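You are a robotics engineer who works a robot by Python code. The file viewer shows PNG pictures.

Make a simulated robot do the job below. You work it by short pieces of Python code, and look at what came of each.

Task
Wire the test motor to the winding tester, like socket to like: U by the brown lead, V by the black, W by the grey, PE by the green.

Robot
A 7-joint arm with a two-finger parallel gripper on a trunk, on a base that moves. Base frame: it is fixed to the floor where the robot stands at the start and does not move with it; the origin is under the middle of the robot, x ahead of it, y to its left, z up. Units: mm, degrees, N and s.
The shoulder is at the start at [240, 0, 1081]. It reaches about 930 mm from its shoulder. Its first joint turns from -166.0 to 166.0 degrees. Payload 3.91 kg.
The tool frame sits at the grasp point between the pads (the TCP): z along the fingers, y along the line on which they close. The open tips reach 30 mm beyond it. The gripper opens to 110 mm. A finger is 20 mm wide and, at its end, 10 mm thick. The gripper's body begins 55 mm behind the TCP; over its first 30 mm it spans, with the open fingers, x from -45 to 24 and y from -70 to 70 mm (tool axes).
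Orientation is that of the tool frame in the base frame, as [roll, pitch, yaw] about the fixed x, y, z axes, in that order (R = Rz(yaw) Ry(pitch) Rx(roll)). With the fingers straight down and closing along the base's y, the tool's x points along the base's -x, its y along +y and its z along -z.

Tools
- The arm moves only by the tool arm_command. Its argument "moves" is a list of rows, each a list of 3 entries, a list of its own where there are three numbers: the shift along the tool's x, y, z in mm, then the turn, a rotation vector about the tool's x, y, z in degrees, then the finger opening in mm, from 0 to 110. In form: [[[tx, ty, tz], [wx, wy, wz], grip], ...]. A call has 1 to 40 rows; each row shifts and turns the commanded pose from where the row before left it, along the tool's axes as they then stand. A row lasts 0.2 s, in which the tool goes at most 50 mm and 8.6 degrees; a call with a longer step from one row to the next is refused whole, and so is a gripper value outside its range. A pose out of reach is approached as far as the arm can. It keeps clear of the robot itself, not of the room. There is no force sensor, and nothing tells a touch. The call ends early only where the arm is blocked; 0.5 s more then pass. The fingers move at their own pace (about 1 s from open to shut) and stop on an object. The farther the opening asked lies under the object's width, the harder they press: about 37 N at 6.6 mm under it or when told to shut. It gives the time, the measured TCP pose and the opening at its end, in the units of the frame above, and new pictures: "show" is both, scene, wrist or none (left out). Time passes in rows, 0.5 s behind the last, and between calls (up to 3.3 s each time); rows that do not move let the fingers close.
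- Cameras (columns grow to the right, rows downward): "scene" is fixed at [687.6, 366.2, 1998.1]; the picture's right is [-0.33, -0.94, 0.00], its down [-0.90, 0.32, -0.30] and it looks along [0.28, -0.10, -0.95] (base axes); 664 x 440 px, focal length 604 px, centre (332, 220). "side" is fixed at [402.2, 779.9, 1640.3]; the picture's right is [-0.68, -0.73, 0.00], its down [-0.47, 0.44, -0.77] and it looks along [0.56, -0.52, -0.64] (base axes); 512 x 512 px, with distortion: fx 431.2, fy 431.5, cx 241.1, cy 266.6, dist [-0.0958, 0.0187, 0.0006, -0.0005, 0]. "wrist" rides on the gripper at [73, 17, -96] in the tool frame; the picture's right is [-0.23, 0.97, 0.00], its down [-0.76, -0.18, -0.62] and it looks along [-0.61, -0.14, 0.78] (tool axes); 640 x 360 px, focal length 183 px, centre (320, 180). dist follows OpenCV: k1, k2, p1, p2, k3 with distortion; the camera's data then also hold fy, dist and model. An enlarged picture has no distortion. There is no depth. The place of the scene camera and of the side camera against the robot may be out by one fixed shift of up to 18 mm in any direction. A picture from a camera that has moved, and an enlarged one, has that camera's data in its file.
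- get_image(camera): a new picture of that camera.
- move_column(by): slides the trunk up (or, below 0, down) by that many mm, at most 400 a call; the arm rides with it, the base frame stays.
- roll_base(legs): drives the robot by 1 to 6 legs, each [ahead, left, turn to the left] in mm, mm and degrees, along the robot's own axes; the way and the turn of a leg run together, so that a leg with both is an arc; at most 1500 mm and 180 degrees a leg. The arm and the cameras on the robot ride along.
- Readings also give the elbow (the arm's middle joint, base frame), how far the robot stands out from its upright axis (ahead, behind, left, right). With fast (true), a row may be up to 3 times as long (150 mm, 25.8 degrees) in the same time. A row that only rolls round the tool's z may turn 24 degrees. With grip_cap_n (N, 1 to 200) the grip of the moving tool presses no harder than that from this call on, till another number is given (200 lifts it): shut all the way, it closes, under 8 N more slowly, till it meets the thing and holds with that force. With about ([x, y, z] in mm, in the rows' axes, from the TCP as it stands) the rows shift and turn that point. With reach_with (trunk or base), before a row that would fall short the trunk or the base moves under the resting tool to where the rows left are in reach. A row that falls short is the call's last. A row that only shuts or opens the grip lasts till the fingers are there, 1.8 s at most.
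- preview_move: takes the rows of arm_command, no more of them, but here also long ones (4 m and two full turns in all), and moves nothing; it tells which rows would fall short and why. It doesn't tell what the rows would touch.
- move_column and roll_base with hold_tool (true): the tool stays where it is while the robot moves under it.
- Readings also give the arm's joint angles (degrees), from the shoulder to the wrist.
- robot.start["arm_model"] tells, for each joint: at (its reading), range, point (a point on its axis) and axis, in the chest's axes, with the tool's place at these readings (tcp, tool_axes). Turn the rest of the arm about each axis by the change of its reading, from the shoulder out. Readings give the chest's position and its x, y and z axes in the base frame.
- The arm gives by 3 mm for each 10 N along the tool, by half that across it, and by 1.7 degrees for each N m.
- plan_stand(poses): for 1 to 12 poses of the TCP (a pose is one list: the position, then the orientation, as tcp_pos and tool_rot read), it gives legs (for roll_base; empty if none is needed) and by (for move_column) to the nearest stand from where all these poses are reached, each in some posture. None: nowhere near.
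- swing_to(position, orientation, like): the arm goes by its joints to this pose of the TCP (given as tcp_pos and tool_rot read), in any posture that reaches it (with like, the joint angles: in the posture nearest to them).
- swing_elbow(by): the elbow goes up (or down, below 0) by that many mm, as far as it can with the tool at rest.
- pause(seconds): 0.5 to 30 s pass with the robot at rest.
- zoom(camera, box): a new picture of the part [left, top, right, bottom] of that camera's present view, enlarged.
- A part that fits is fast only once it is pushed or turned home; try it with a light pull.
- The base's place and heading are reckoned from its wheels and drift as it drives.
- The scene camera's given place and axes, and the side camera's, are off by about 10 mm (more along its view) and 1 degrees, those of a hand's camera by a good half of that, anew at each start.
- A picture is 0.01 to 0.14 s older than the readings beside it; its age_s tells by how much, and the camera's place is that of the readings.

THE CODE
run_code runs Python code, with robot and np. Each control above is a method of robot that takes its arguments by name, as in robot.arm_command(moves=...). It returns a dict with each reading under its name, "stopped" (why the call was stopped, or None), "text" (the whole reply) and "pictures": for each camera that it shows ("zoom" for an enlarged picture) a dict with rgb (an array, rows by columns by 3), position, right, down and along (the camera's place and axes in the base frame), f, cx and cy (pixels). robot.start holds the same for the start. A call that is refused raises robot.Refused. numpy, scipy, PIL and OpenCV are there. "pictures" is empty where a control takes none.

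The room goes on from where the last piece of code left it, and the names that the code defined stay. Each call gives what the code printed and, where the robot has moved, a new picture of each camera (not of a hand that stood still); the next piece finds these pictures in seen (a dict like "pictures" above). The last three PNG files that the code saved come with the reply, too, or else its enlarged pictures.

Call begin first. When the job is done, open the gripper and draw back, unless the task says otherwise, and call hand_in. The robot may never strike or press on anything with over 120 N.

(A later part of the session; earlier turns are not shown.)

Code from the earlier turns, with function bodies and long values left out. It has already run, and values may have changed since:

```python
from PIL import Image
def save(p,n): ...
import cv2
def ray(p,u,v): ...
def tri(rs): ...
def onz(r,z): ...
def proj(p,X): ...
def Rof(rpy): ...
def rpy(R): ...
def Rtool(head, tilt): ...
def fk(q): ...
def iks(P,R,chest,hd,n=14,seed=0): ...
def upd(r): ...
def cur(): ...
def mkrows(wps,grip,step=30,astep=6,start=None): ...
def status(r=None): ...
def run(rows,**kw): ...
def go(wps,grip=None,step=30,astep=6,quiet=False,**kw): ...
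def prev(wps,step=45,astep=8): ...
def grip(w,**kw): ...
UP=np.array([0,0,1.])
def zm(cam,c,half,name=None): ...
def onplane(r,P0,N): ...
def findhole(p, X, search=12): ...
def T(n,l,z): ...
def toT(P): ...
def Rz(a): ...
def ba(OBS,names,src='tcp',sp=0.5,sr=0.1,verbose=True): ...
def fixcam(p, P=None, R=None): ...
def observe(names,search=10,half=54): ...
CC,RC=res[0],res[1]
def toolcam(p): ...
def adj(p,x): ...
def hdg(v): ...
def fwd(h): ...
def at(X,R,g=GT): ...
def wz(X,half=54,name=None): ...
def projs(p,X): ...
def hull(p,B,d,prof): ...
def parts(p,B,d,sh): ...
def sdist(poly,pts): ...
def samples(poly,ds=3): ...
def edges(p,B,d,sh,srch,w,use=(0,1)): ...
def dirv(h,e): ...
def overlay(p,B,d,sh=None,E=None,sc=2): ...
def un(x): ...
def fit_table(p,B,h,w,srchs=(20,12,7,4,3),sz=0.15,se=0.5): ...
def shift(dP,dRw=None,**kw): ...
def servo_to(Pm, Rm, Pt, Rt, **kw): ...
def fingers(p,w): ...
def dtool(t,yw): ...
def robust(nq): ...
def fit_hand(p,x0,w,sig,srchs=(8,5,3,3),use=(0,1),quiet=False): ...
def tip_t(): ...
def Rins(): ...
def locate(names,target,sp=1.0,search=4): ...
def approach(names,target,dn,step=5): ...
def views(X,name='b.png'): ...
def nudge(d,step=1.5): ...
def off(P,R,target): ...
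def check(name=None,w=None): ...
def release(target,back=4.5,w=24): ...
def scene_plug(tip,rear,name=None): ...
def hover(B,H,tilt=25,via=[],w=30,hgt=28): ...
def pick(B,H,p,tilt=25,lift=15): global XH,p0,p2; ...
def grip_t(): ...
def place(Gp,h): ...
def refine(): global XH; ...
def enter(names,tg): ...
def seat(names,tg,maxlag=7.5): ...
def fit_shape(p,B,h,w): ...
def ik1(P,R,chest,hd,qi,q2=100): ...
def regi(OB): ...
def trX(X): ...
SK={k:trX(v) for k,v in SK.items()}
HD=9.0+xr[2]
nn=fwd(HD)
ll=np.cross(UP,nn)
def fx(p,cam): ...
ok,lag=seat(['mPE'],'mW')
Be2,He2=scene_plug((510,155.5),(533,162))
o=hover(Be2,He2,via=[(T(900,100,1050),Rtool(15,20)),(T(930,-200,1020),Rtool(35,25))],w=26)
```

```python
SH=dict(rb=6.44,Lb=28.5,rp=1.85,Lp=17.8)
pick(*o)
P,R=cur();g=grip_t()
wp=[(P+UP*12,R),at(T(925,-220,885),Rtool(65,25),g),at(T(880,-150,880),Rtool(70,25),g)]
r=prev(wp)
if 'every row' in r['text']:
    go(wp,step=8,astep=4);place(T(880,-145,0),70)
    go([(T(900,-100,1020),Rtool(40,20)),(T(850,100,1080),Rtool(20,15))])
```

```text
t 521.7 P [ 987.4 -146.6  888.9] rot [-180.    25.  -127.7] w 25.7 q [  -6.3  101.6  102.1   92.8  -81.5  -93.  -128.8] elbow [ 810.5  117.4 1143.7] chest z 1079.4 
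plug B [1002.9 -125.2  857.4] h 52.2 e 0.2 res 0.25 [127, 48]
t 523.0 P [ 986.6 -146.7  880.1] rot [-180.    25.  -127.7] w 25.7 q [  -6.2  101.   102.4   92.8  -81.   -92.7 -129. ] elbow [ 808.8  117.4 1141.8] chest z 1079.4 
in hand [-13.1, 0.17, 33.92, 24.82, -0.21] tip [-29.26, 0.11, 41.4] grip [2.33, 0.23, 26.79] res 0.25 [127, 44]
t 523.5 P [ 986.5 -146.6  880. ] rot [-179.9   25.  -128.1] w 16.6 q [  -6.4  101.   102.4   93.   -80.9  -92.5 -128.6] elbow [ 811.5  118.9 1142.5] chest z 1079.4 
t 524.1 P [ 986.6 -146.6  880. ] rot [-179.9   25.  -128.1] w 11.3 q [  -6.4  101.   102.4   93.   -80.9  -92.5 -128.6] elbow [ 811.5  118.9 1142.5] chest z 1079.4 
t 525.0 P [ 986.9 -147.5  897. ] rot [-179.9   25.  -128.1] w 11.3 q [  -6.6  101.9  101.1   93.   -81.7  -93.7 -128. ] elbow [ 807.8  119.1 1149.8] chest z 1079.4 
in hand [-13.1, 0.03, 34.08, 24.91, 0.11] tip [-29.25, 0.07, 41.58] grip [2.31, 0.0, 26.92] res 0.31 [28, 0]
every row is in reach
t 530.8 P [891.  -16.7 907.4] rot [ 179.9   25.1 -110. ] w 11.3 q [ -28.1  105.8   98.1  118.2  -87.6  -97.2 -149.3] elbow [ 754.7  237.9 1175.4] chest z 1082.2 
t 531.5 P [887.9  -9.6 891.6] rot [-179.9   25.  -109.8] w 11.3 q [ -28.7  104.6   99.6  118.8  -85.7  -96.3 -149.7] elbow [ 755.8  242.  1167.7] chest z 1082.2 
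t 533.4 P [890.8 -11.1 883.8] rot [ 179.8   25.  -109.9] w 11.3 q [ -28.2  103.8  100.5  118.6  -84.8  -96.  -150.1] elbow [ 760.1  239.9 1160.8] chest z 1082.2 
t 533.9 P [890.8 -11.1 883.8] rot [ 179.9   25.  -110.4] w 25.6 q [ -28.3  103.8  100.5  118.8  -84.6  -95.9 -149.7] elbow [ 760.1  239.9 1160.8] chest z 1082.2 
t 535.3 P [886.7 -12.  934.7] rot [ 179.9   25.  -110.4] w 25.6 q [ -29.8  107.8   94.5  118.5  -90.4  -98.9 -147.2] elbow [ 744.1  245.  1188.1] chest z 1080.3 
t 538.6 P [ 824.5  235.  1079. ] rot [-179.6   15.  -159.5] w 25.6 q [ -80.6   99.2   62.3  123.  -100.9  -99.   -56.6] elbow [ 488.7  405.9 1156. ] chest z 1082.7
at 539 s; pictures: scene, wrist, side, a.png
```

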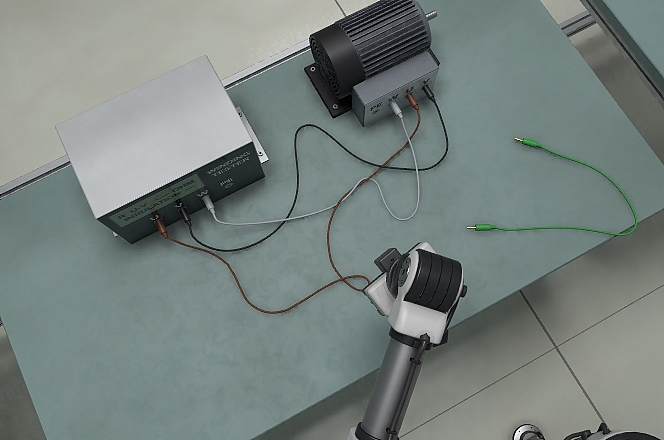

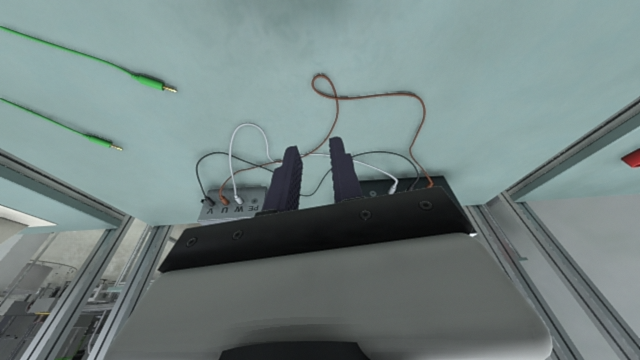

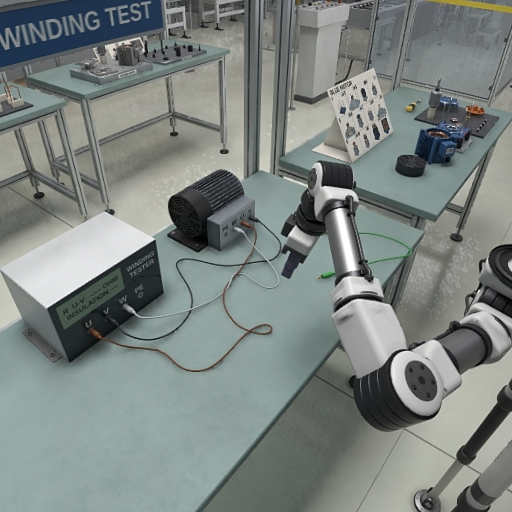

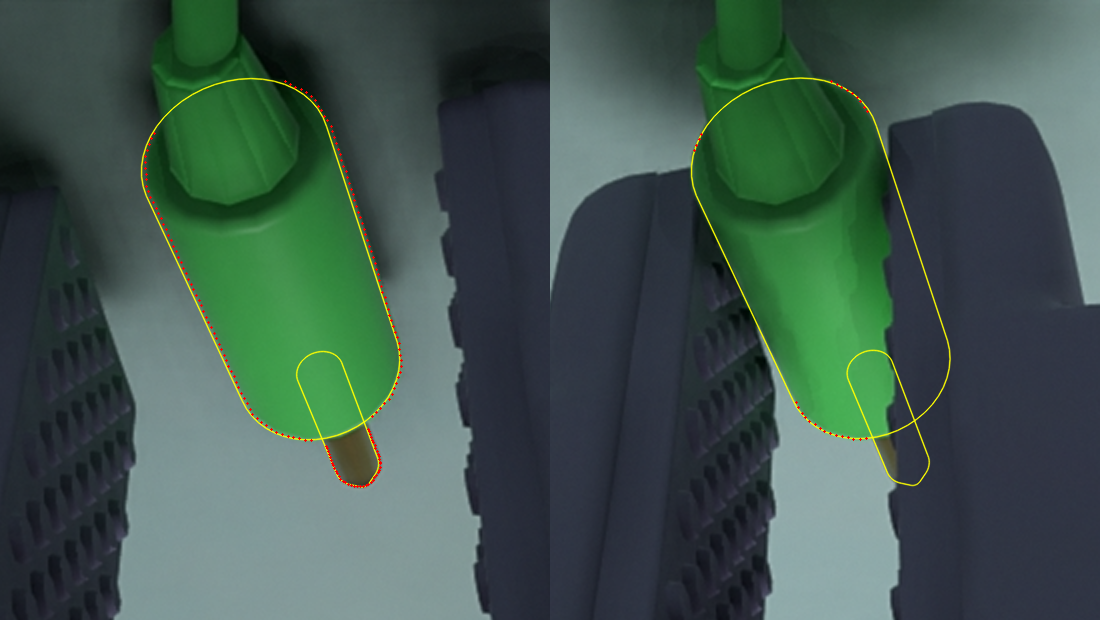

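```python
Be1,He1=scene_plug((514,139),(537,145),'b.png')
o=hover(Be1,He1,via=[(T(930,-100,1050),Rtool(25,20)),(T(960,-260,1010),Rtool(40,25))],w=26)
if o: fit_shape(o[2],o[0],o[1],26)
```

```text
plug B [1034.6 -151.4  857.4] h 53.0 e 0.0 res 0.27 [64, 67]
   table frame [ 997.  -314.9  857.4]
every row is in reach
t 543.0 P [1015.6 -171.8  907.5] rot [ 179.6   25.  -127.3] w 25.6 q [  -0.9  101.   100.9   82.8  -81.8  -95.  -124. ] elbow [ 813.4   83.9 1143.5] chest z 1081.3 
plug B [1033.7 -150.6  857.4] h 52.8 e 0.0 res 0.26 [127, 56]
[1033.73, -150.6, 52.85, 6.39, 28.64] 0.16
at 543 s; pictures: scene, wrist, side, b.png, a.png
```

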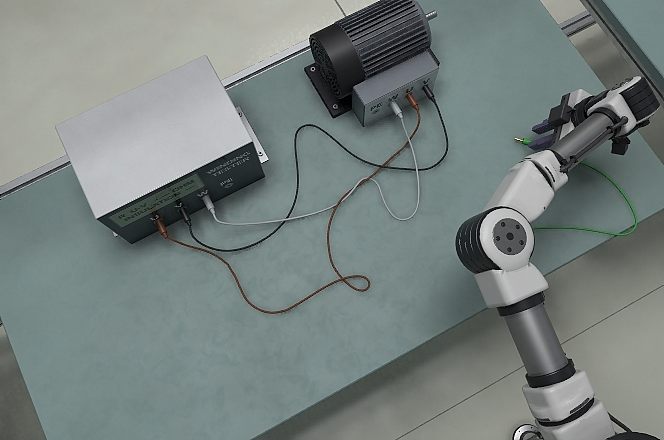

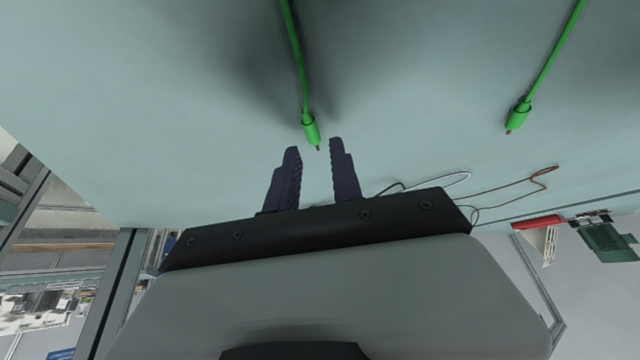

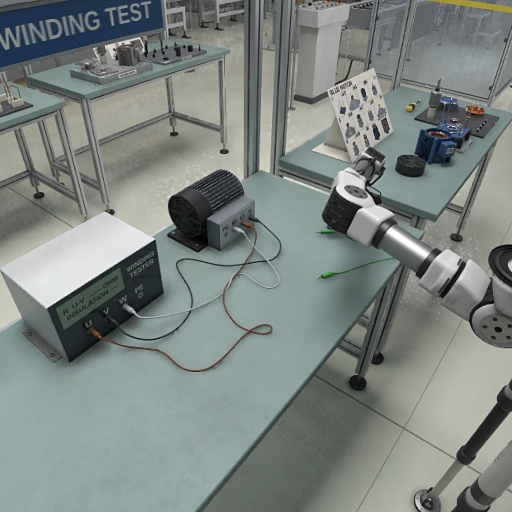

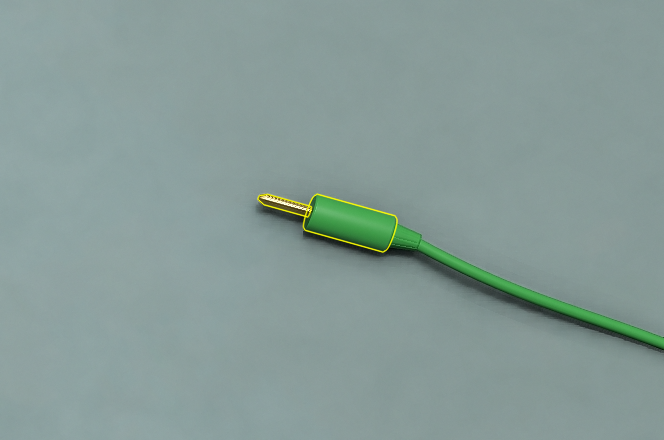

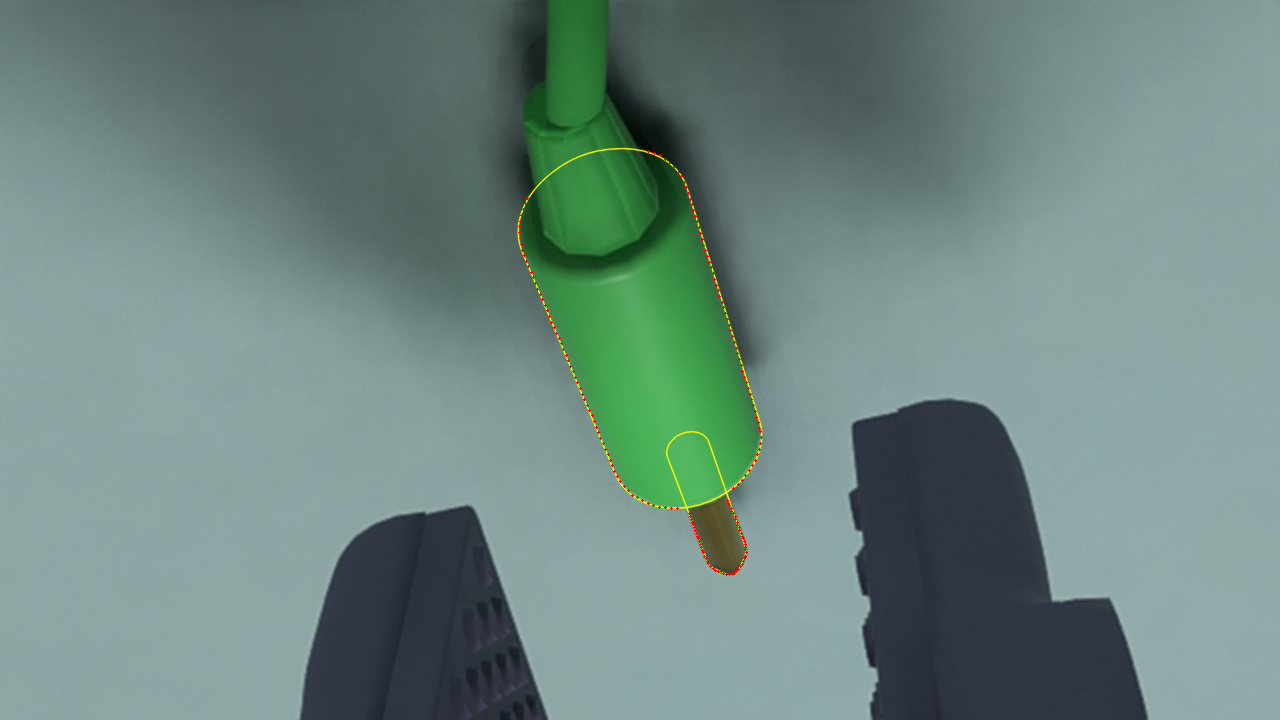

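```python
SH=dict(rb=6.42,Lb=28.5,rp=1.85,Lp=17.8)
pick(*o)
P,R=cur();g=grip_t()
wp=[(P+UP*60,R),at(T(1020,-220,955),Rtool(50,25),g),at(T(1050,-90,955),Rtool(35,25),g),at(T(1080,-20,935),Rtool(15,25),g),at(SK['mPE']-nn*15+ll*60,Rins(),tip_t())]
r=prev(wp)
if 'every row' in r['text']: go(wp,step=10,astep=4)
upd(robot.pause(seconds=0.5));x=check();P,R=locate(['mPE'],'mPE')
p=wz(SK['mW']-nn*10,64,'b.png')
```

```text
t 544.7 P [1018.8 -171.4  889.1] rot [-179.8   25.2 -127. ] w 25.6 q [  -1.    99.3  101.7   82.9  -80.   -93.7 -124.8] elbow [ 813.7   84.9 1131. ] chest z 1081.3 
plug B [1035.3 -150.5  857.4] h 52.9 e 0.2 res 0.29 [127, 47]
t 546.3 P [1016.8 -171.8  882. ] rot [-179.8   25.2 -127. ] w 25.6 q [  -0.7  100.1  103.    82.9  -80.9  -92.7 -125. ] elbow [ 814.3   82.6 1132.4] chest z 1077.4 
in hand [-13.63, -0.09, 33.88, 24.96, 0.0] tip [-29.77, -0.09, 41.39] grip [1.78, -0.1, 26.7] res 0.20 [127, 43]
t 547.0 P [1016.9 -171.6  881.9] rot [ 179.9   25.  -127.1] w 16.8 q [  -0.6  100.   102.9   82.6  -81.1  -92.9 -124.7] elbow [ 814.3   82.6 1132.4] chest z 1077.4 
t 547.8 P [1016.9 -171.6  881.9] rot [ 179.9   25.  -127.1] w 11.3 q [  -0.6  100.   102.9   82.6  -81.1  -92.9 -124.7] elbow [ 814.3   82.6 1132.4] chest z 1077.4 
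t 548.7 P [1018.2 -170.6  895.9] rot [-180.    25.  -127.1] w 11.3 q [  -0.9  100.9  101.7   82.7  -81.7  -94.  -124.1] elbow [ 811.1   78.9 1136.6] chest z 1077.4 
in hand [-13.63, 0.03, 33.82, 24.89, -0.01] tip [-29.78, 0.03, 41.32] grip [1.79, 0.04, 26.67] res 0.22 [26, 0]
every row is in reach
t 559.8 P [1109.1  166.   925.5] rot [-179.7   25.  -170.6] w 11.3 q [-43.6  98.1  93.4  85.8 -81.  -68.8 -45.4] elbow [ 701.8  318.1 1123.5] chest z 1074.7 
in hand [-13.7, 0.02, 33.71, 24.81, 0.12] tip [-29.85, 0.06, 41.18] grip [1.73, -0.02, 26.58] res 0.16 [26, 0]
seen ['mPE'] corr [0.47, 0.75, 0.25] cost 0.4 | tip-socket (n,l,z) [-15.01, 58.74, 0.5] head 0.03 elev 0.11
at 560 s; pictures: scene, wrist, side, a.png, b.png
```

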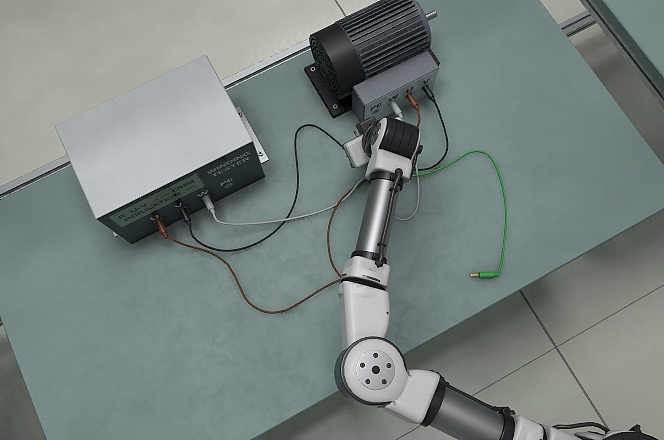

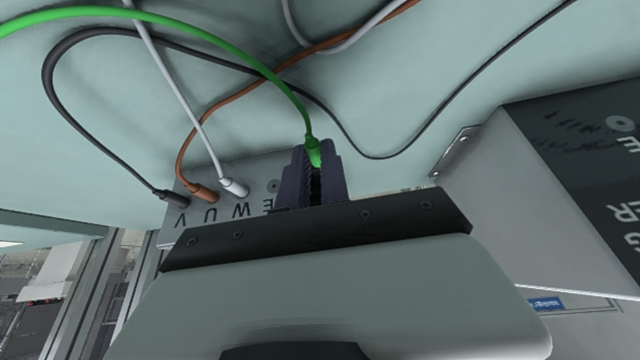

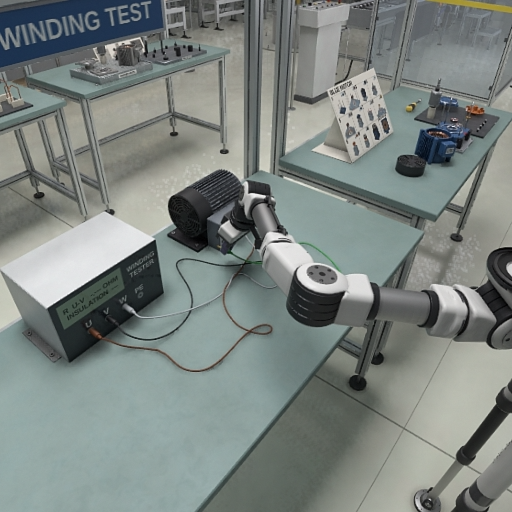

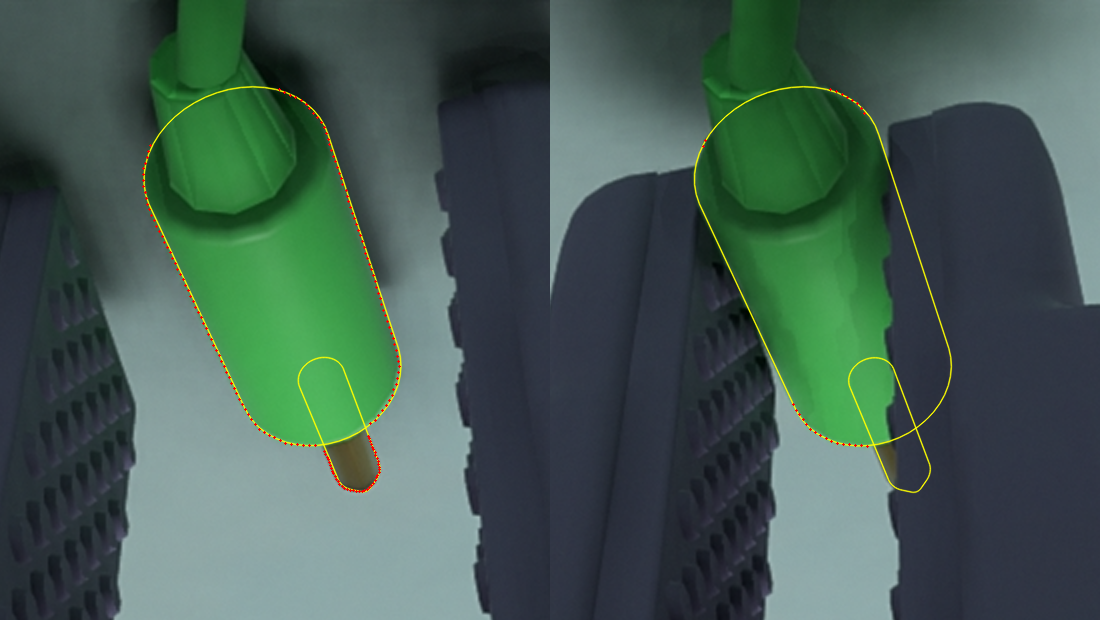

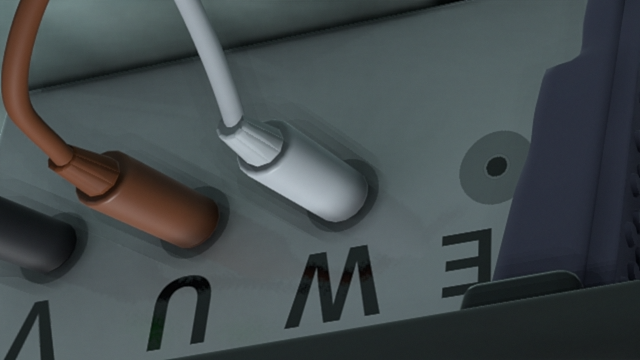

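```python
def posecam(p,P,R):
    p=dict(p);p['position']=P+R@CC;M=R@RC;p['right'],p['down'],p['along']=M[:,0],M[:,1],M[:,2];return p
SC=8
def rect(p,X,hw,hh):
    a=(np.arange(-hw*SC,hw*SC+1))/SC;b=(np.arange(-hh*SC,hh*SC+1))/SC
    A,Bv=np.meshgrid(a,b);Q=X[None]-np.outer(A.ravel(),ll)-np.outer(Bv.ravel(),UP)
    uv=projs(p,Q)-.5
    g=cv2.cvtColor(np.asarray(p['rgb']).astype(np.uint8),cv2.COLOR_RGB2GRAY).astype(np.float32)
    return cv2.remap(g,uv[:,0].reshape(A.shape).astype(np.float32),uv[:,1].reshape(A.shape).astype(np.float32),cv2.INTER_CUBIC,borderMode=cv2.BORDER_REPLICATE)
TP={}
def mktemp(name,X,P,R,hw=10,hh=10):
    p=posecam(wz(X),P,R);TP[name]=rect(p,X,hw,hh);SK[name]=X
_observe=observe
def observe(names,search=10,half=54):
    o=_observe([n for n in names if n not in TP],search,half)
    for n in names:
        if n not in TP: continue
        t=TP[n];hh,hw=(t.shape[0]-1)//2//SC,(t.shape[1]-1)//2//SC;m=4
        p=wz(SK[n]);im=rect(p,SK[n],hw+m,hh+m)
        c=cv2.matchTemplate(im,t,cv2.TM_CCOEFF_NORMED);i,j=np.unravel_index(c.argmax(),c.shape)
        if c.max()<0.8 or i in(0,c.shape[0]-1) or j in(0,c.shape[1]-1): continue
        di=.5*(c[i-1,j]-c[i+1,j])/(c[i-1,j]-2*c[i,j]+c[i+1,j]);dj=.5*(c[i,j-1]-c[i,j+1])/(c[i,j-1]-2*c[i,j]+c[i,j+1])
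        Xo=SK[n]-ll*((j+dj)/SC-m)-UP*((i+di)/SC-m)
        o['xy'][n]=(proj(p,Xo)-[p['cx'],p['cy']])/p['f']
    return o
for n in ['mW','mU','mV']: mktemp('L'+n,SK[n]+UP*20.5,P,R,10,9)
ML=['LmW','LmU','LmV']
Image.fromarray(np.clip(np.hstack([TP[n] for n in ML])*1.5,0,255).astype(np.uint8)).resize((966,290)).save('b.png')
locate(ML,'mPE')
```

```text
seen ['LmW', 'LmU', 'LmV'] corr [0.51, 0.71, 0.25] cost 0.4 | tip-socket (n,l,z) [-14.97, 58.7, 0.5] head 0.03 elev 0.11
at 560 s; pictures: b.png
```

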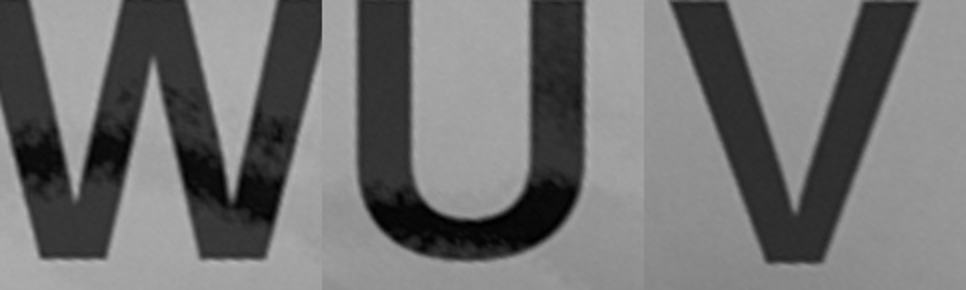

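```python
refine();print(enter(ML,'mPE'))
```

```text
in hand [-13.71, 0.01, 33.75, 24.9, 0.01] tip [-29.85, 0.02, 41.24] grip [1.71, 0.01, 26.59] res 0.19 [25, 0]
seen ['LmW', 'LmU', 'LmV'] corr [0.51, 0.71, 0.25] cost 0.4 | tip-socket (n,l,z) [-14.93, 58.68, 0.59] head 0.06 elev 0.10
t 563.6 P [1113.1  107.6  925.9] rot [ 179.5   24.8 -170.9] w 11.3 q [-37.6  99.6  94.7  86.3 -80.3 -70.2 -51.9] elbow [ 724.6  290.7 1127.5] chest z 1073.9 
seen ['LmU', 'LmV'] corr [0.22, 0.88, -0.34] cost 0.5 | tip-socket (n,l,z) [-20.63, 0.11, 0.7] head 0.11 elev -0.08
t 565.5 P [1128.8  110.   926.2] rot [-179.9   24.5 -170.6] w 11.3 q [-35.7  98.6  94.3  81.8 -80.8 -70.1 -49.1] elbow [ 734.8  279.5 1127.6] chest z 1073.9 
seen ['LmU', 'LmV'] corr [-0.13, 0.38, -1.06] cost 0.8 | tip-socket (n,l,z) [-4.47, 0.08, -0.75] head 0.10 elev -0.39
t 566.6 P [1132.   110.3  925.4] rot [-179.9   24.5 -170.6] w 11.3 q [-35.4  98.5  94.3  81.1 -80.9 -70.2 -48.8] elbow [ 734.4  281.1 1124.5] chest z 1073.9 
seen ['LmU', 'LmV'] corr [0.31, 0.8, 0.28] cost 0.6 | tip-socket (n,l,z) [-1.97, -0.09, 0.14] head 0.09 elev -0.37
t 568.4 P [1138.8  111.9  926.9] rot [-179.9   24.6 -170.8] w 11.3 q [-34.6  98.2  94.1  79.3 -81.  -70.2 -47.6] elbow [ 737.7  276.2 1123.2] chest z 1073.9 
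seen ['LmU', 'LmV'] corr [-0.21, -0.11, -0.84] cost 0.4 | tip-socket (n,l,z) [4.6, 0.12, 0.18] head -0.04 elev -0.32
in hand [-13.65, 0.04, 33.68, 24.73, 0.15] tip [-29.82, 0.09, 41.12] grip [1.79, -0.01, 26.57] res 0.22 [27, 0]
True
at 568 s; pictures: scene, wrist, side, a.png, b.png
```

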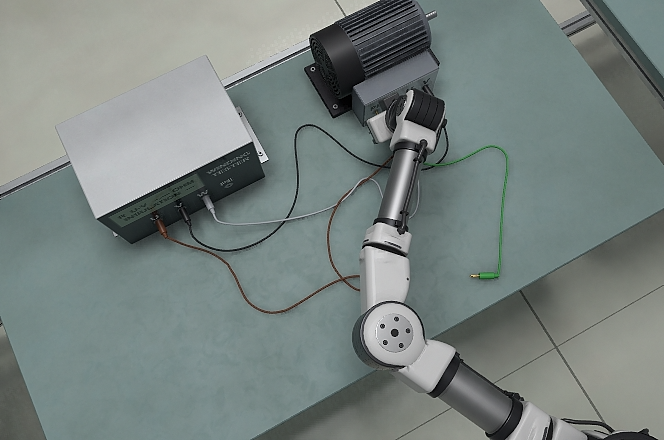

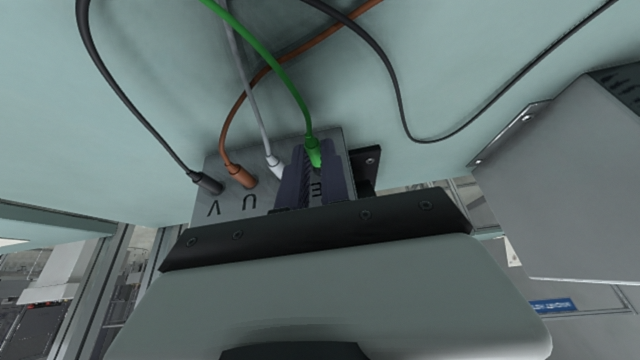

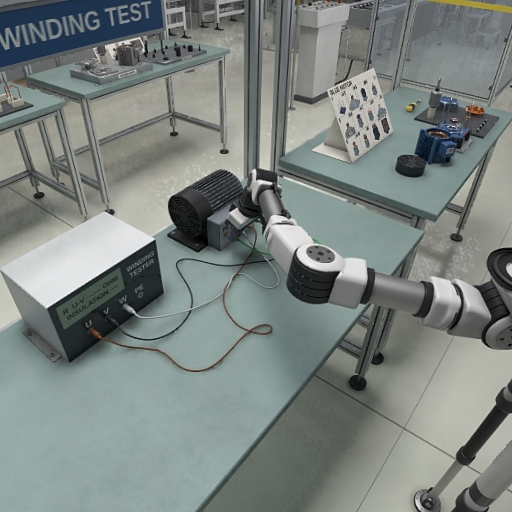

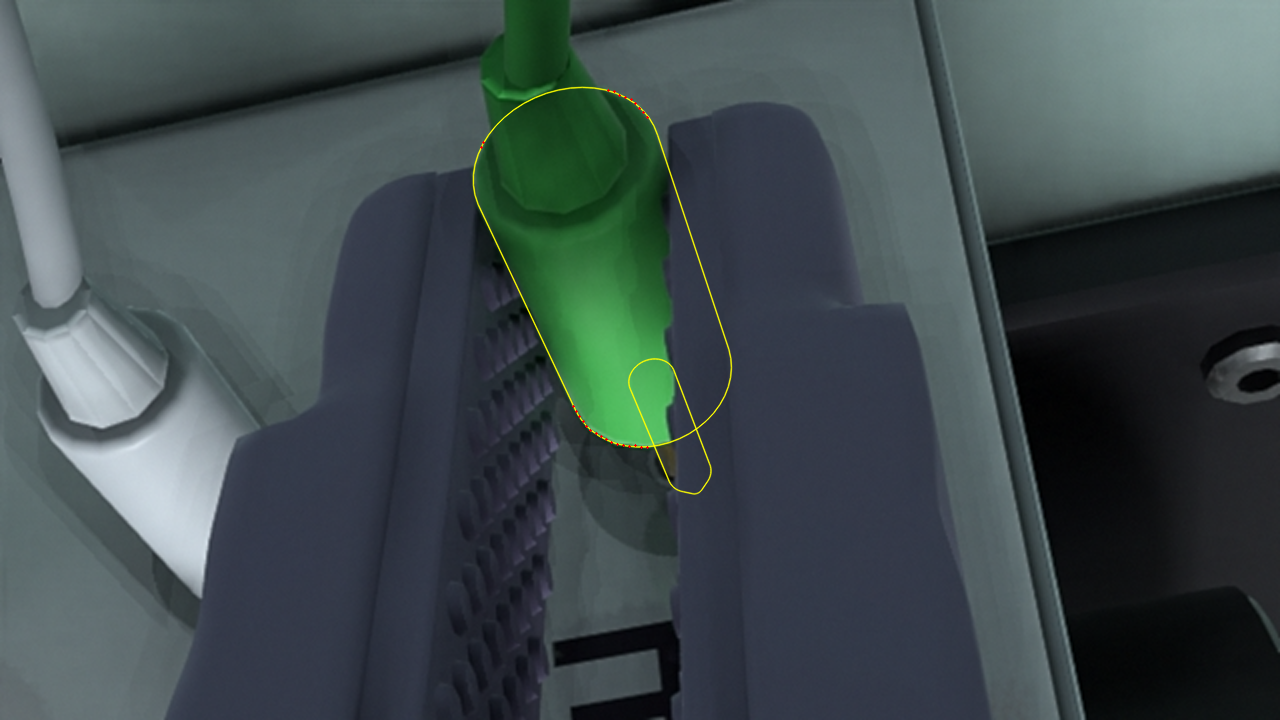

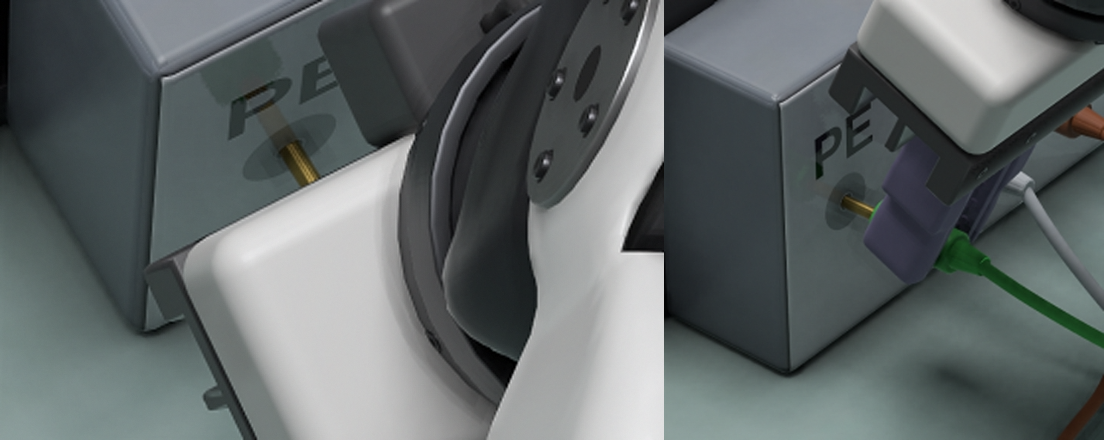

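```python
ok,lag=seat(ML,'mPE');print(ok,lag)
if ok:
    release('mPE',back=lag-1,w=20)
    go([(T(1080,-60,1010),Rtool(HD,25)),(T(1060,200,1000),Rtool(HD,30)),(T(1120,255,960),Rtool(HD,30))],grip=60);upd(robot.pause(seconds=0.5))
    P,R=locate(['tPE'],'tPE')
    p=wz(SK['tW']+UP*15,80,'b.png')
```

```text
seen ['LmU', 'LmV'] corr [-0.21, -0.11, -0.84] cost 0.4 | tip-socket (n,l,z) [4.6, 0.12, 0.18] head -0.04 elev -0.32
t 570.1 P [1142.6  112.1  926.4] rot [ 180.    24.2 -170.7] w 11.3 q [-33.9  98.   94.1  77.9 -81.1 -70.5 -46.9] elbow [ 743.3  271.8 1122.7] chest z 1074.0 
seen ['LmU', 'LmV'] corr [0.18, 0.17, 0.09] cost 0.1 | tip-socket (n,l,z) [8.5, 0.0, 0.02] head 0.13 elev -0.67
      cmd 9.6 depth 8.5 lag 1.1
t 571.6 P [1146.6  112.7  927. ] rot [-179.8   24.5 -170.6] w 11.3 q [-33.5  97.7  93.9  76.9 -81.1 -70.3 -46.3] elbow [ 740.9  271.7 1119.5] chest z 1074.0 
seen ['LmU', 'LmV'] corr [-0.43, 0.21, -0.25] cost 0.3 | tip-socket (n,l,z) [12.45, -0.1, -0.09] head 0.12 elev -0.43
      cmd 13.6 depth 12.5 lag 1.2
t 572.8 P [1147.5  113.4  926.7] rot [-179.8   24.1 -170.7] w 11.3 q [-33.2  97.6  93.8  76.2 -81.4 -70.5 -45.8] elbow [ 743.5  268.6 1120.2] chest z 1074.7 
seen ['LmU', 'LmV'] corr [-0.24, 0.42, -0.94] cost 0.6 | tip-socket (n,l,z) [13.64, 0.06, 0.11] head 0.03 elev -0.75
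      cmd 16.6 depth 13.6 lag 3.0
t 574.0 P [1149.2  112.9  926.5] rot [-179.8   24.1 -170.6] w 11.3 q [-32.8  98.2  94.7  75.6 -82.2 -70.  -45.6] elbow [ 745.7  267.5 1125. ] chest z 1074.9 
seen ['LmU', 'LmV'] corr [-0.1, 0.21, -0.48] cost 0.3 | tip-socket (n,l,z) [14.81, -0.03, -0.07] head 0.11 elev -0.82
      cmd 19.1 depth 14.8 lag 4.3
t 575.1 P [1152.2  114.   925.6] rot [-179.9   24.3 -170.7] w 11.3 q [-32.5  98.   94.6  74.9 -82.1 -69.9 -45.3] elbow [ 747.3  264.  1123.4] chest z 1074.8 
seen ['LmU', 'LmV'] corr [0.64, 0.62, 0.23] cost 0.5 | tip-socket (n,l,z) [18.32, -0.04, 0.01] head 0.06 elev -0.61
      cmd 21.1 depth 18.3 lag 2.8
t 576.2 P [1152.6  113.9  927.3] rot [-179.8   24.2 -170.8] w 11.3 q [-32.2  98.   94.6  74.4 -82.3 -70.1 -44.9] elbow [ 747.3  265.6 1116.9] chest z 1074.9 
seen ['LmU', 'LmV'] corr [-0.04, 0.09, -0.82] cost 0.6 | tip-socket (n,l,z) [18.84, -0.09, -0.22] head 0.00 elev -0.79
      cmd 23.1 depth 18.8 lag 4.3
in hand [-13.63, -0.01, 33.75, 24.84, 0.07] tip [-29.78, 0.01, 41.23] grip [1.8, -0.03, 26.61] res 0.18 [26, 0]
t 578.0 P [1152.5  113.8  926.8] rot [-179.7   25.  -170.6] w 11.3 q [-32.9  97.9  94.5  75.8 -81.3 -69.3 -46. ] elbow [ 746.9  268.9 1123.7] chest z 1074.5 
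seen ['LmU', 'LmV'] corr [-0.04, 0.53, -1.02] cost 0.8 | tip-socket (n,l,z) [18.54, 0.1, 0.12] head 0.12 elev 0.09
t 579.6 P [1152.5  115.5  926. ] rot [-179.9   24.1 -170.9] w 11.3 q [-32.2  97.8  94.3  74.5 -82.  -70.3 -44.9] elbow [ 748.   268.4 1120.9] chest z 1075.9 
seen ['LmU', 'LmV'] corr [0.24, 0.07, -0.03] cost 0.1 | tip-socket (n,l,z) [19.02, -0.15, -0.18] head -0.05 elev -0.78
home 18.8, under pull 18.5, pressed again 19.0
in hand [-13.62, -0.02, 33.75, 24.82, 0.04] tip [-29.77, -0.01, 41.22] grip [1.81, -0.03, 26.61] res 0.17 [26, 0]
True 4.266052302360599
t 580.9 P [1152.2  115.6  925.7] rot [-179.8   24.5 -170.7] w 11.3 q [-32.7  97.7  94.3  75.2 -81.6 -69.9 -45.3] elbow [ 746.5  268.1 1120.7] chest z 1074.3 
t 581.9 P [1155.5  114.4  926.9] rot [-179.8   24.5 -170.7] w 19.6 q [-32.5  97.7  94.2  74.8 -81.6 -69.8 -45.1] elbow [ 747.8  266.2 1120.7] chest z 1074.3 
t 583.2 P [1136.8  111.5  962.8] rot [-179.8   24.5 -170.7] w 19.6 q [-34.7 100.2  91.8  78.8 -83.  -72.6 -46.5] elbow [ 735.1  275.4 1142. ] chest z 1077.9 
t 584.6 P [1136.9  111.3  962.9] rot [-179.8   24.5 -170.7] w 59.4 q [-34.7 100.2  91.8  78.8 -83.  -72.6 -46.5] elbow [ 735.1  275.4 1142. ] chest z 1077.9 
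barrel front - socket [ 0.8 -0.9  0.1] [ 9.4 -0.1]
t 588.3 P [1067.1  433.1  958.8] rot [ 179.9   29.9 -171.2] w 59.4 q [-61.9  93.8  86.7  71.1 -87.5 -64.8 -10. ] elbow [ 605.3  381.6 1105.7] chest z 1081.7 
seen ['tPE'] corr [-0.2, 0.5, -0.41] cost 0.2 | tip-socket (n,l,z) [-12.55, 0.21, 37.63] head -0.27 elev 5.53
at 589 s; pictures: scene, wrist, side, a.png, b.png
```

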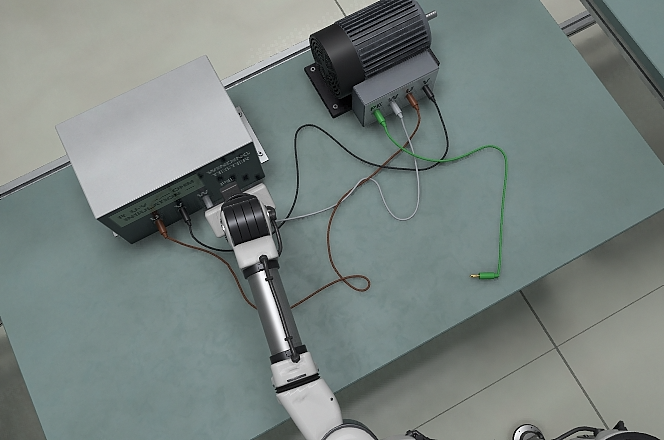

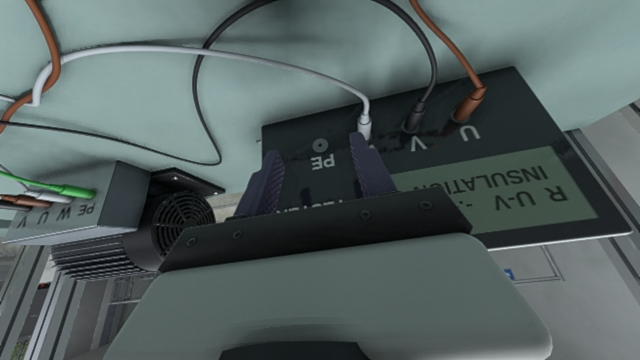

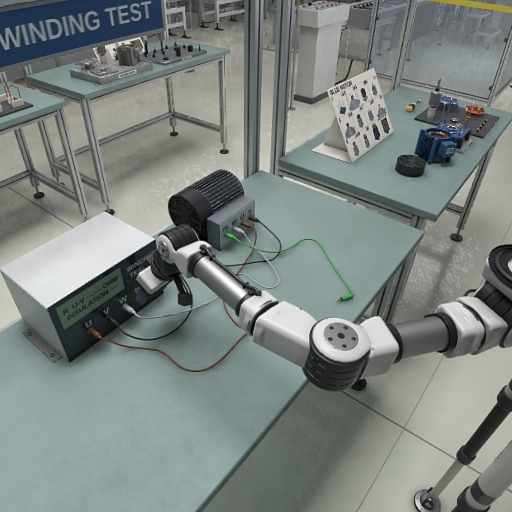

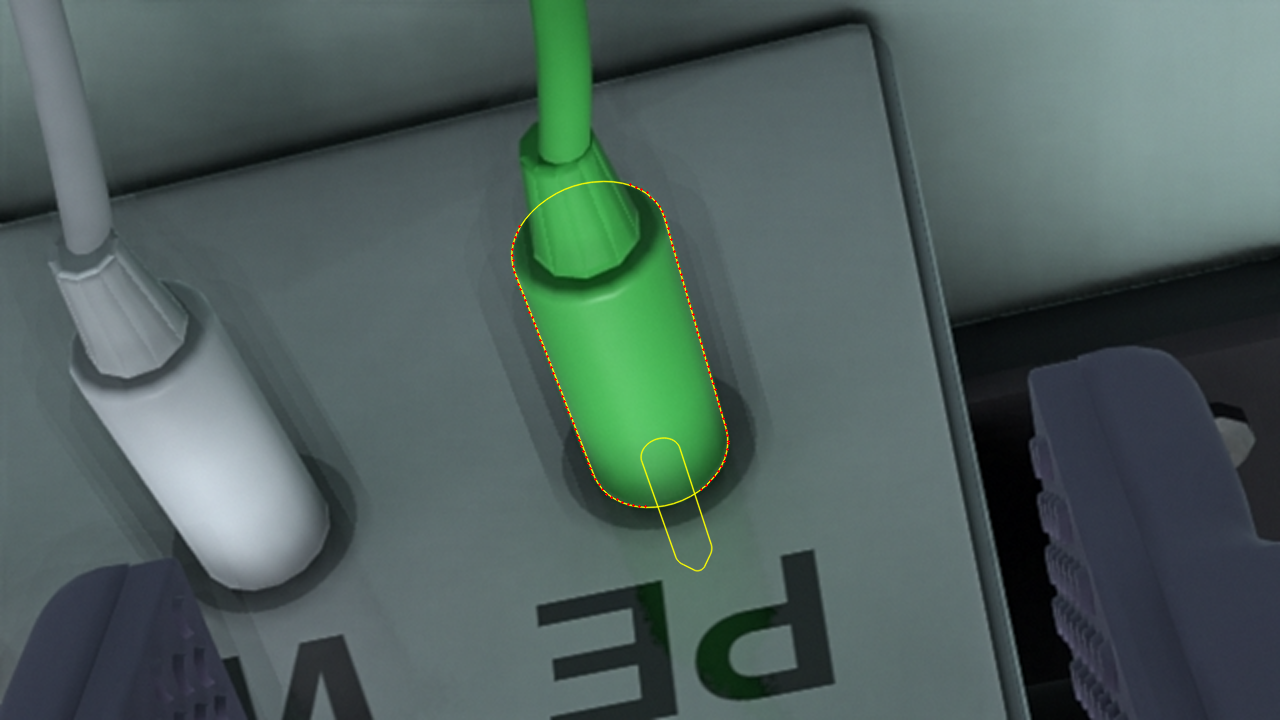

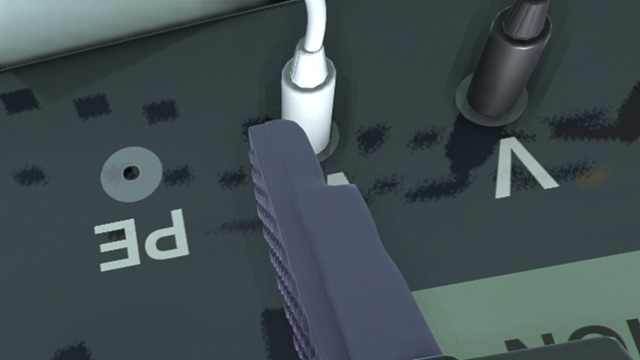

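```python
grip(28);upd(robot.pause(seconds=0.5))
P,R=locate(['tPE'],'tPE')
for n in ['tW','tV','tU']: mktemp('L'+n,SK[n]+UP*21.5,P,R,12,11)
TL=['LtW','LtV','LtU']
Image.fromarray(np.clip(np.hstack([TP[n] for n in TL])*1.3,0,255).astype(np.uint8)).save('c.png')
locate(TL,'tPE')
Be2,He2=scene_plug((471,275),(494,275),'b.png')
o=hover(Be2,He2,via=[(T(1020,200,1010),Rtool(15,25)),(T(880,0,1010),Rtool(50,25))],w=26)
if o: fit_shape(o[2],o[0],o[1],26)
```

```text
t 589.5 P [1066.7  433.2  959.1] rot [-179.9   30.4 -171.1] w 28.4 q [-62.3  93.6  86.6  71.7 -87.3 -64.4 -10.2] elbow [ 603.5  383.5 1106.3] chest z 1081.7 
seen ['tPE'] corr [-0.18, 0.49, -0.39] cost 0.2 | tip-socket (n,l,z) [-12.54, 0.2, 37.65] head -0.27 elev 5.53
seen ['LtW', 'LtV', 'LtU'] corr [-0.2, 0.48, -0.37] cost 0.2 | tip-socket (n,l,z) [-12.55, 0.19, 37.66] head -0.27 elev 5.53
plug B [805.1  43.1 857.4] h 72.1 e -0.0 res 0.31 [68, 69]
   table frame [801.7 -86.3 857.4]
every row is in reach
t 594.9 P [797.5  15.8 911.1] rot [-180.    25.1 -108.1] w 25.1 q [ -37.1  108.4   95.1  135.9  -90.8  -97.  -160. ] elbow [ 722.7  279.9 1193.6] chest z 1082.2 
plug B [805.2  44.6 857.4] h 71.7 e 0.2 res 0.25 [126, 56]
[805.24, 44.74, 71.72, 6.42, 28.82] 0.24
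at 595 s; pictures: scene, wrist, side, c.png, b.png, a.png
```

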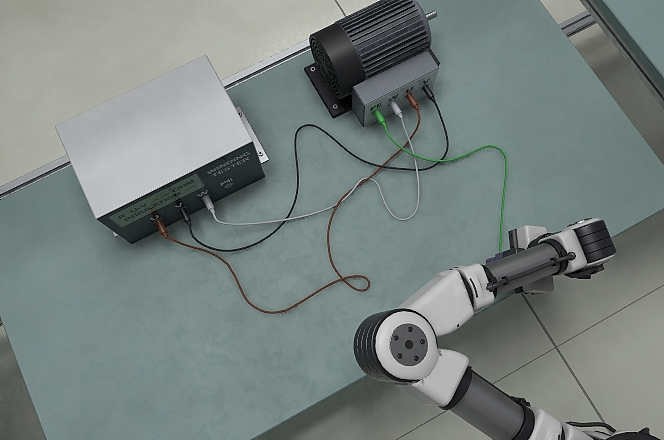

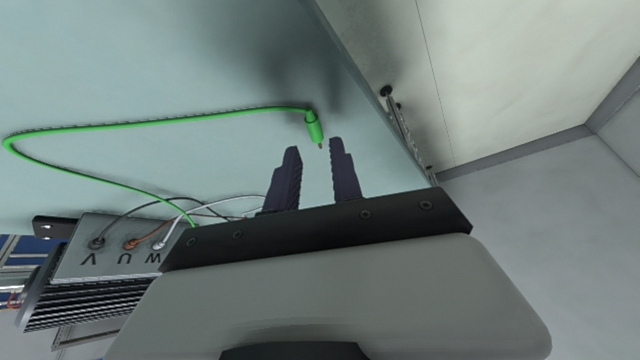

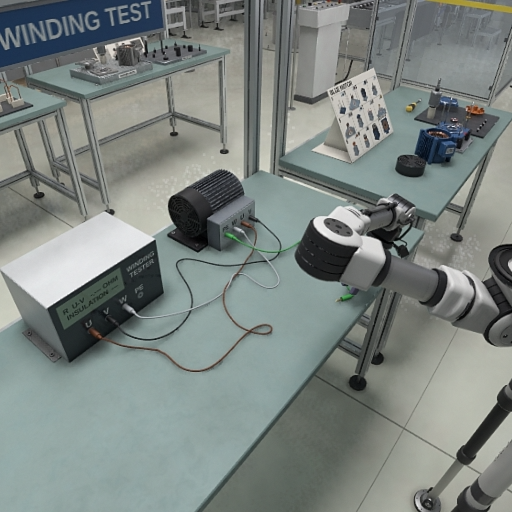

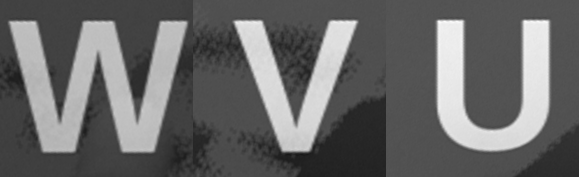

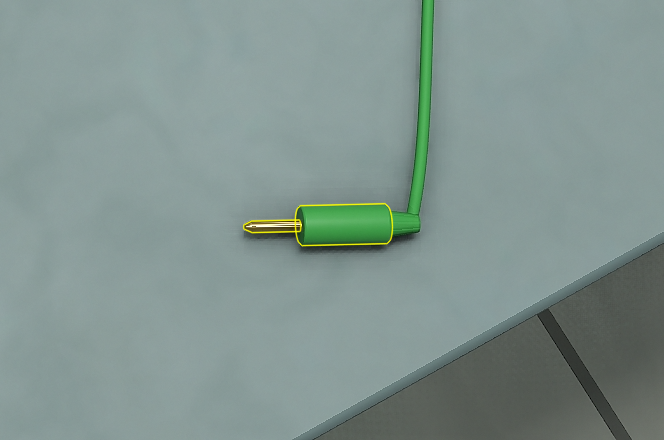

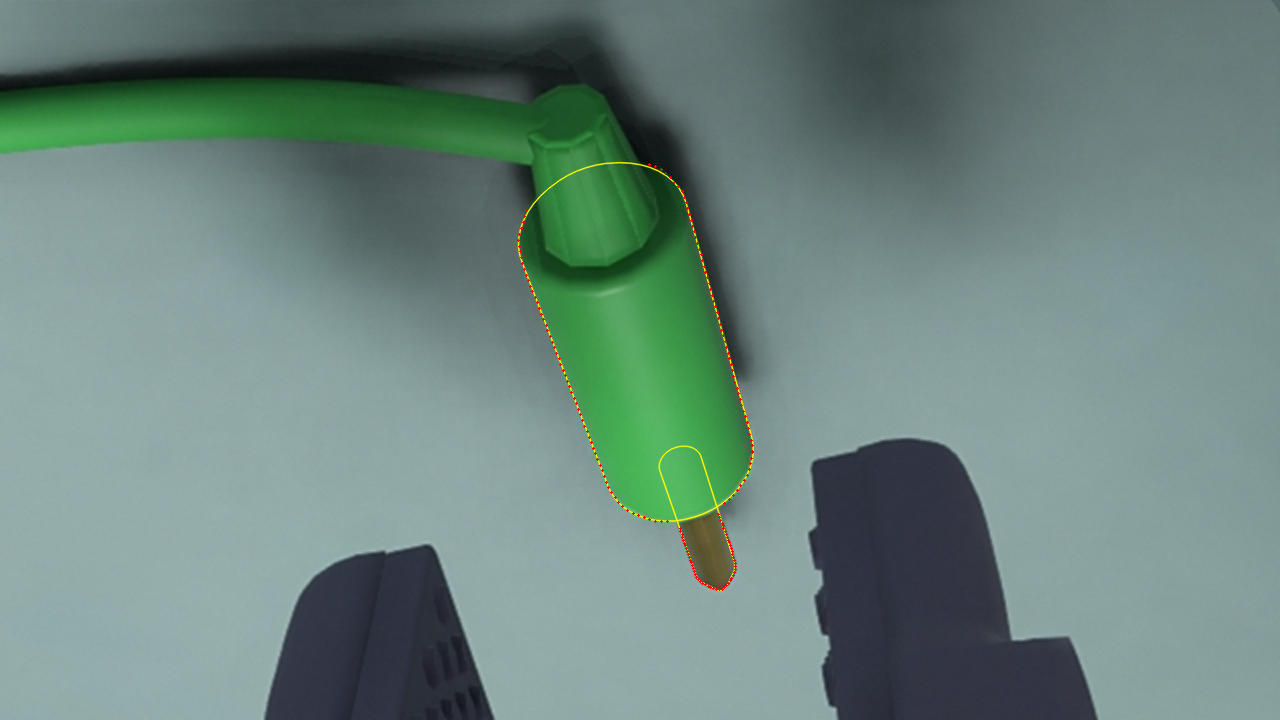

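```python
pick(*o)
P,R=cur();g=grip_t()
wp=[(P+UP*60,R),at(T(880,40,960),Rtool(60,25),g),at(T(1000,200,960),Rtool(35,25),g),at(SK['tPE']-nn*45+UP*35,Rins(),tip_t()),at(SK['tPE']-nn*25,Rins(),tip_t())]
r=prev(wp)
if 'every row' in r['text']: go(wp,step=10,astep=4)
upd(robot.pause(seconds=0.5));x=check('b.png');P,R=locate(TL,'tPE')
```

```text
t 596.8 P [798.6  19.  888. ] rot [-179.9   25.1 -108.1] w 25.1 q [ -36.6  106.5   98.6  136.2  -87.2  -96.  -161. ] elbow [ 721.9  278.7 1180.1] chest z 1082.2 
plug B [806.2  44.5 857.4] h 71.7 e 0.2 res 0.35 [127, 46]
t 598.2 P [798.1  19.  882.1] rot [-179.9   25.1 -108.2] w 25.1 q [ -36.4  106.    99.5  136.2  -86.4  -95.7 -161.3] elbow [ 725.9  277.9 1178.9] chest z 1082.2 
in hand [-13.29, -0.1, 33.79, 25.01, -0.21] tip [-29.42, -0.16, 41.32] grip [2.12, -0.04, 26.61] res 0.28 [128, 43]
t 598.7 P [798.2  19.2 882.2] rot [-180.    24.6 -108. ] w 17.6 q [ -36.8  105.9   99.2  136.2  -86.5  -95.5 -161. ] elbow [ 723.8  282.2 1179.1] chest z 1082.2 
t 599.3 P [798.2  19.2 882.2] rot [-180.    24.6 -108. ] w 11.5 q [ -36.8  105.9   99.2  136.2  -86.5  -95.5 -161. ] elbow [ 723.8  282.2 1179.1] chest z 1082.2 
t 600.3 P [797.3  18.4 898.3] rot [ 180.    24.5 -108.1] w 11.5 q [ -37.5  106.8   96.6  136.2  -88.7  -96.5 -160.1] elbow [ 719.8  283.7 1181.3] chest z 1082.2 
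in hand [-13.37, 0.06, 33.55, 24.86, -0.02] tip [-29.52, 0.05, 41.04] grip [2.05, 0.06, 26.41] res 0.25 [26, 0]
every row is in reach
t 613.9 P [1055.9  430.   927.3] rot [ 179.6   24.9 -171.1] w 11.5 q [-60.9  90.9  86.4  70.4 -85.1 -69.2  -9.9] elbow [ 615.3  381.9 1090.5] chest z 1082.6 
in hand [-13.36, 0.02, 33.33, 24.58, 0.01] tip [-29.54, 0.03, 40.74] grip [2.1, 0.02, 26.26] res 0.14 [26, 0]
seen ['LtW', 'LtV', 'LtU'] corr [0.73, -0.23, 0.44] cost 0.4 | tip-socket (n,l,z) [-25.01, -1.24, 2.21] head -0.12 elev 0.02
at 614 s; pictures: scene, wrist, side, a.png, b.png
```

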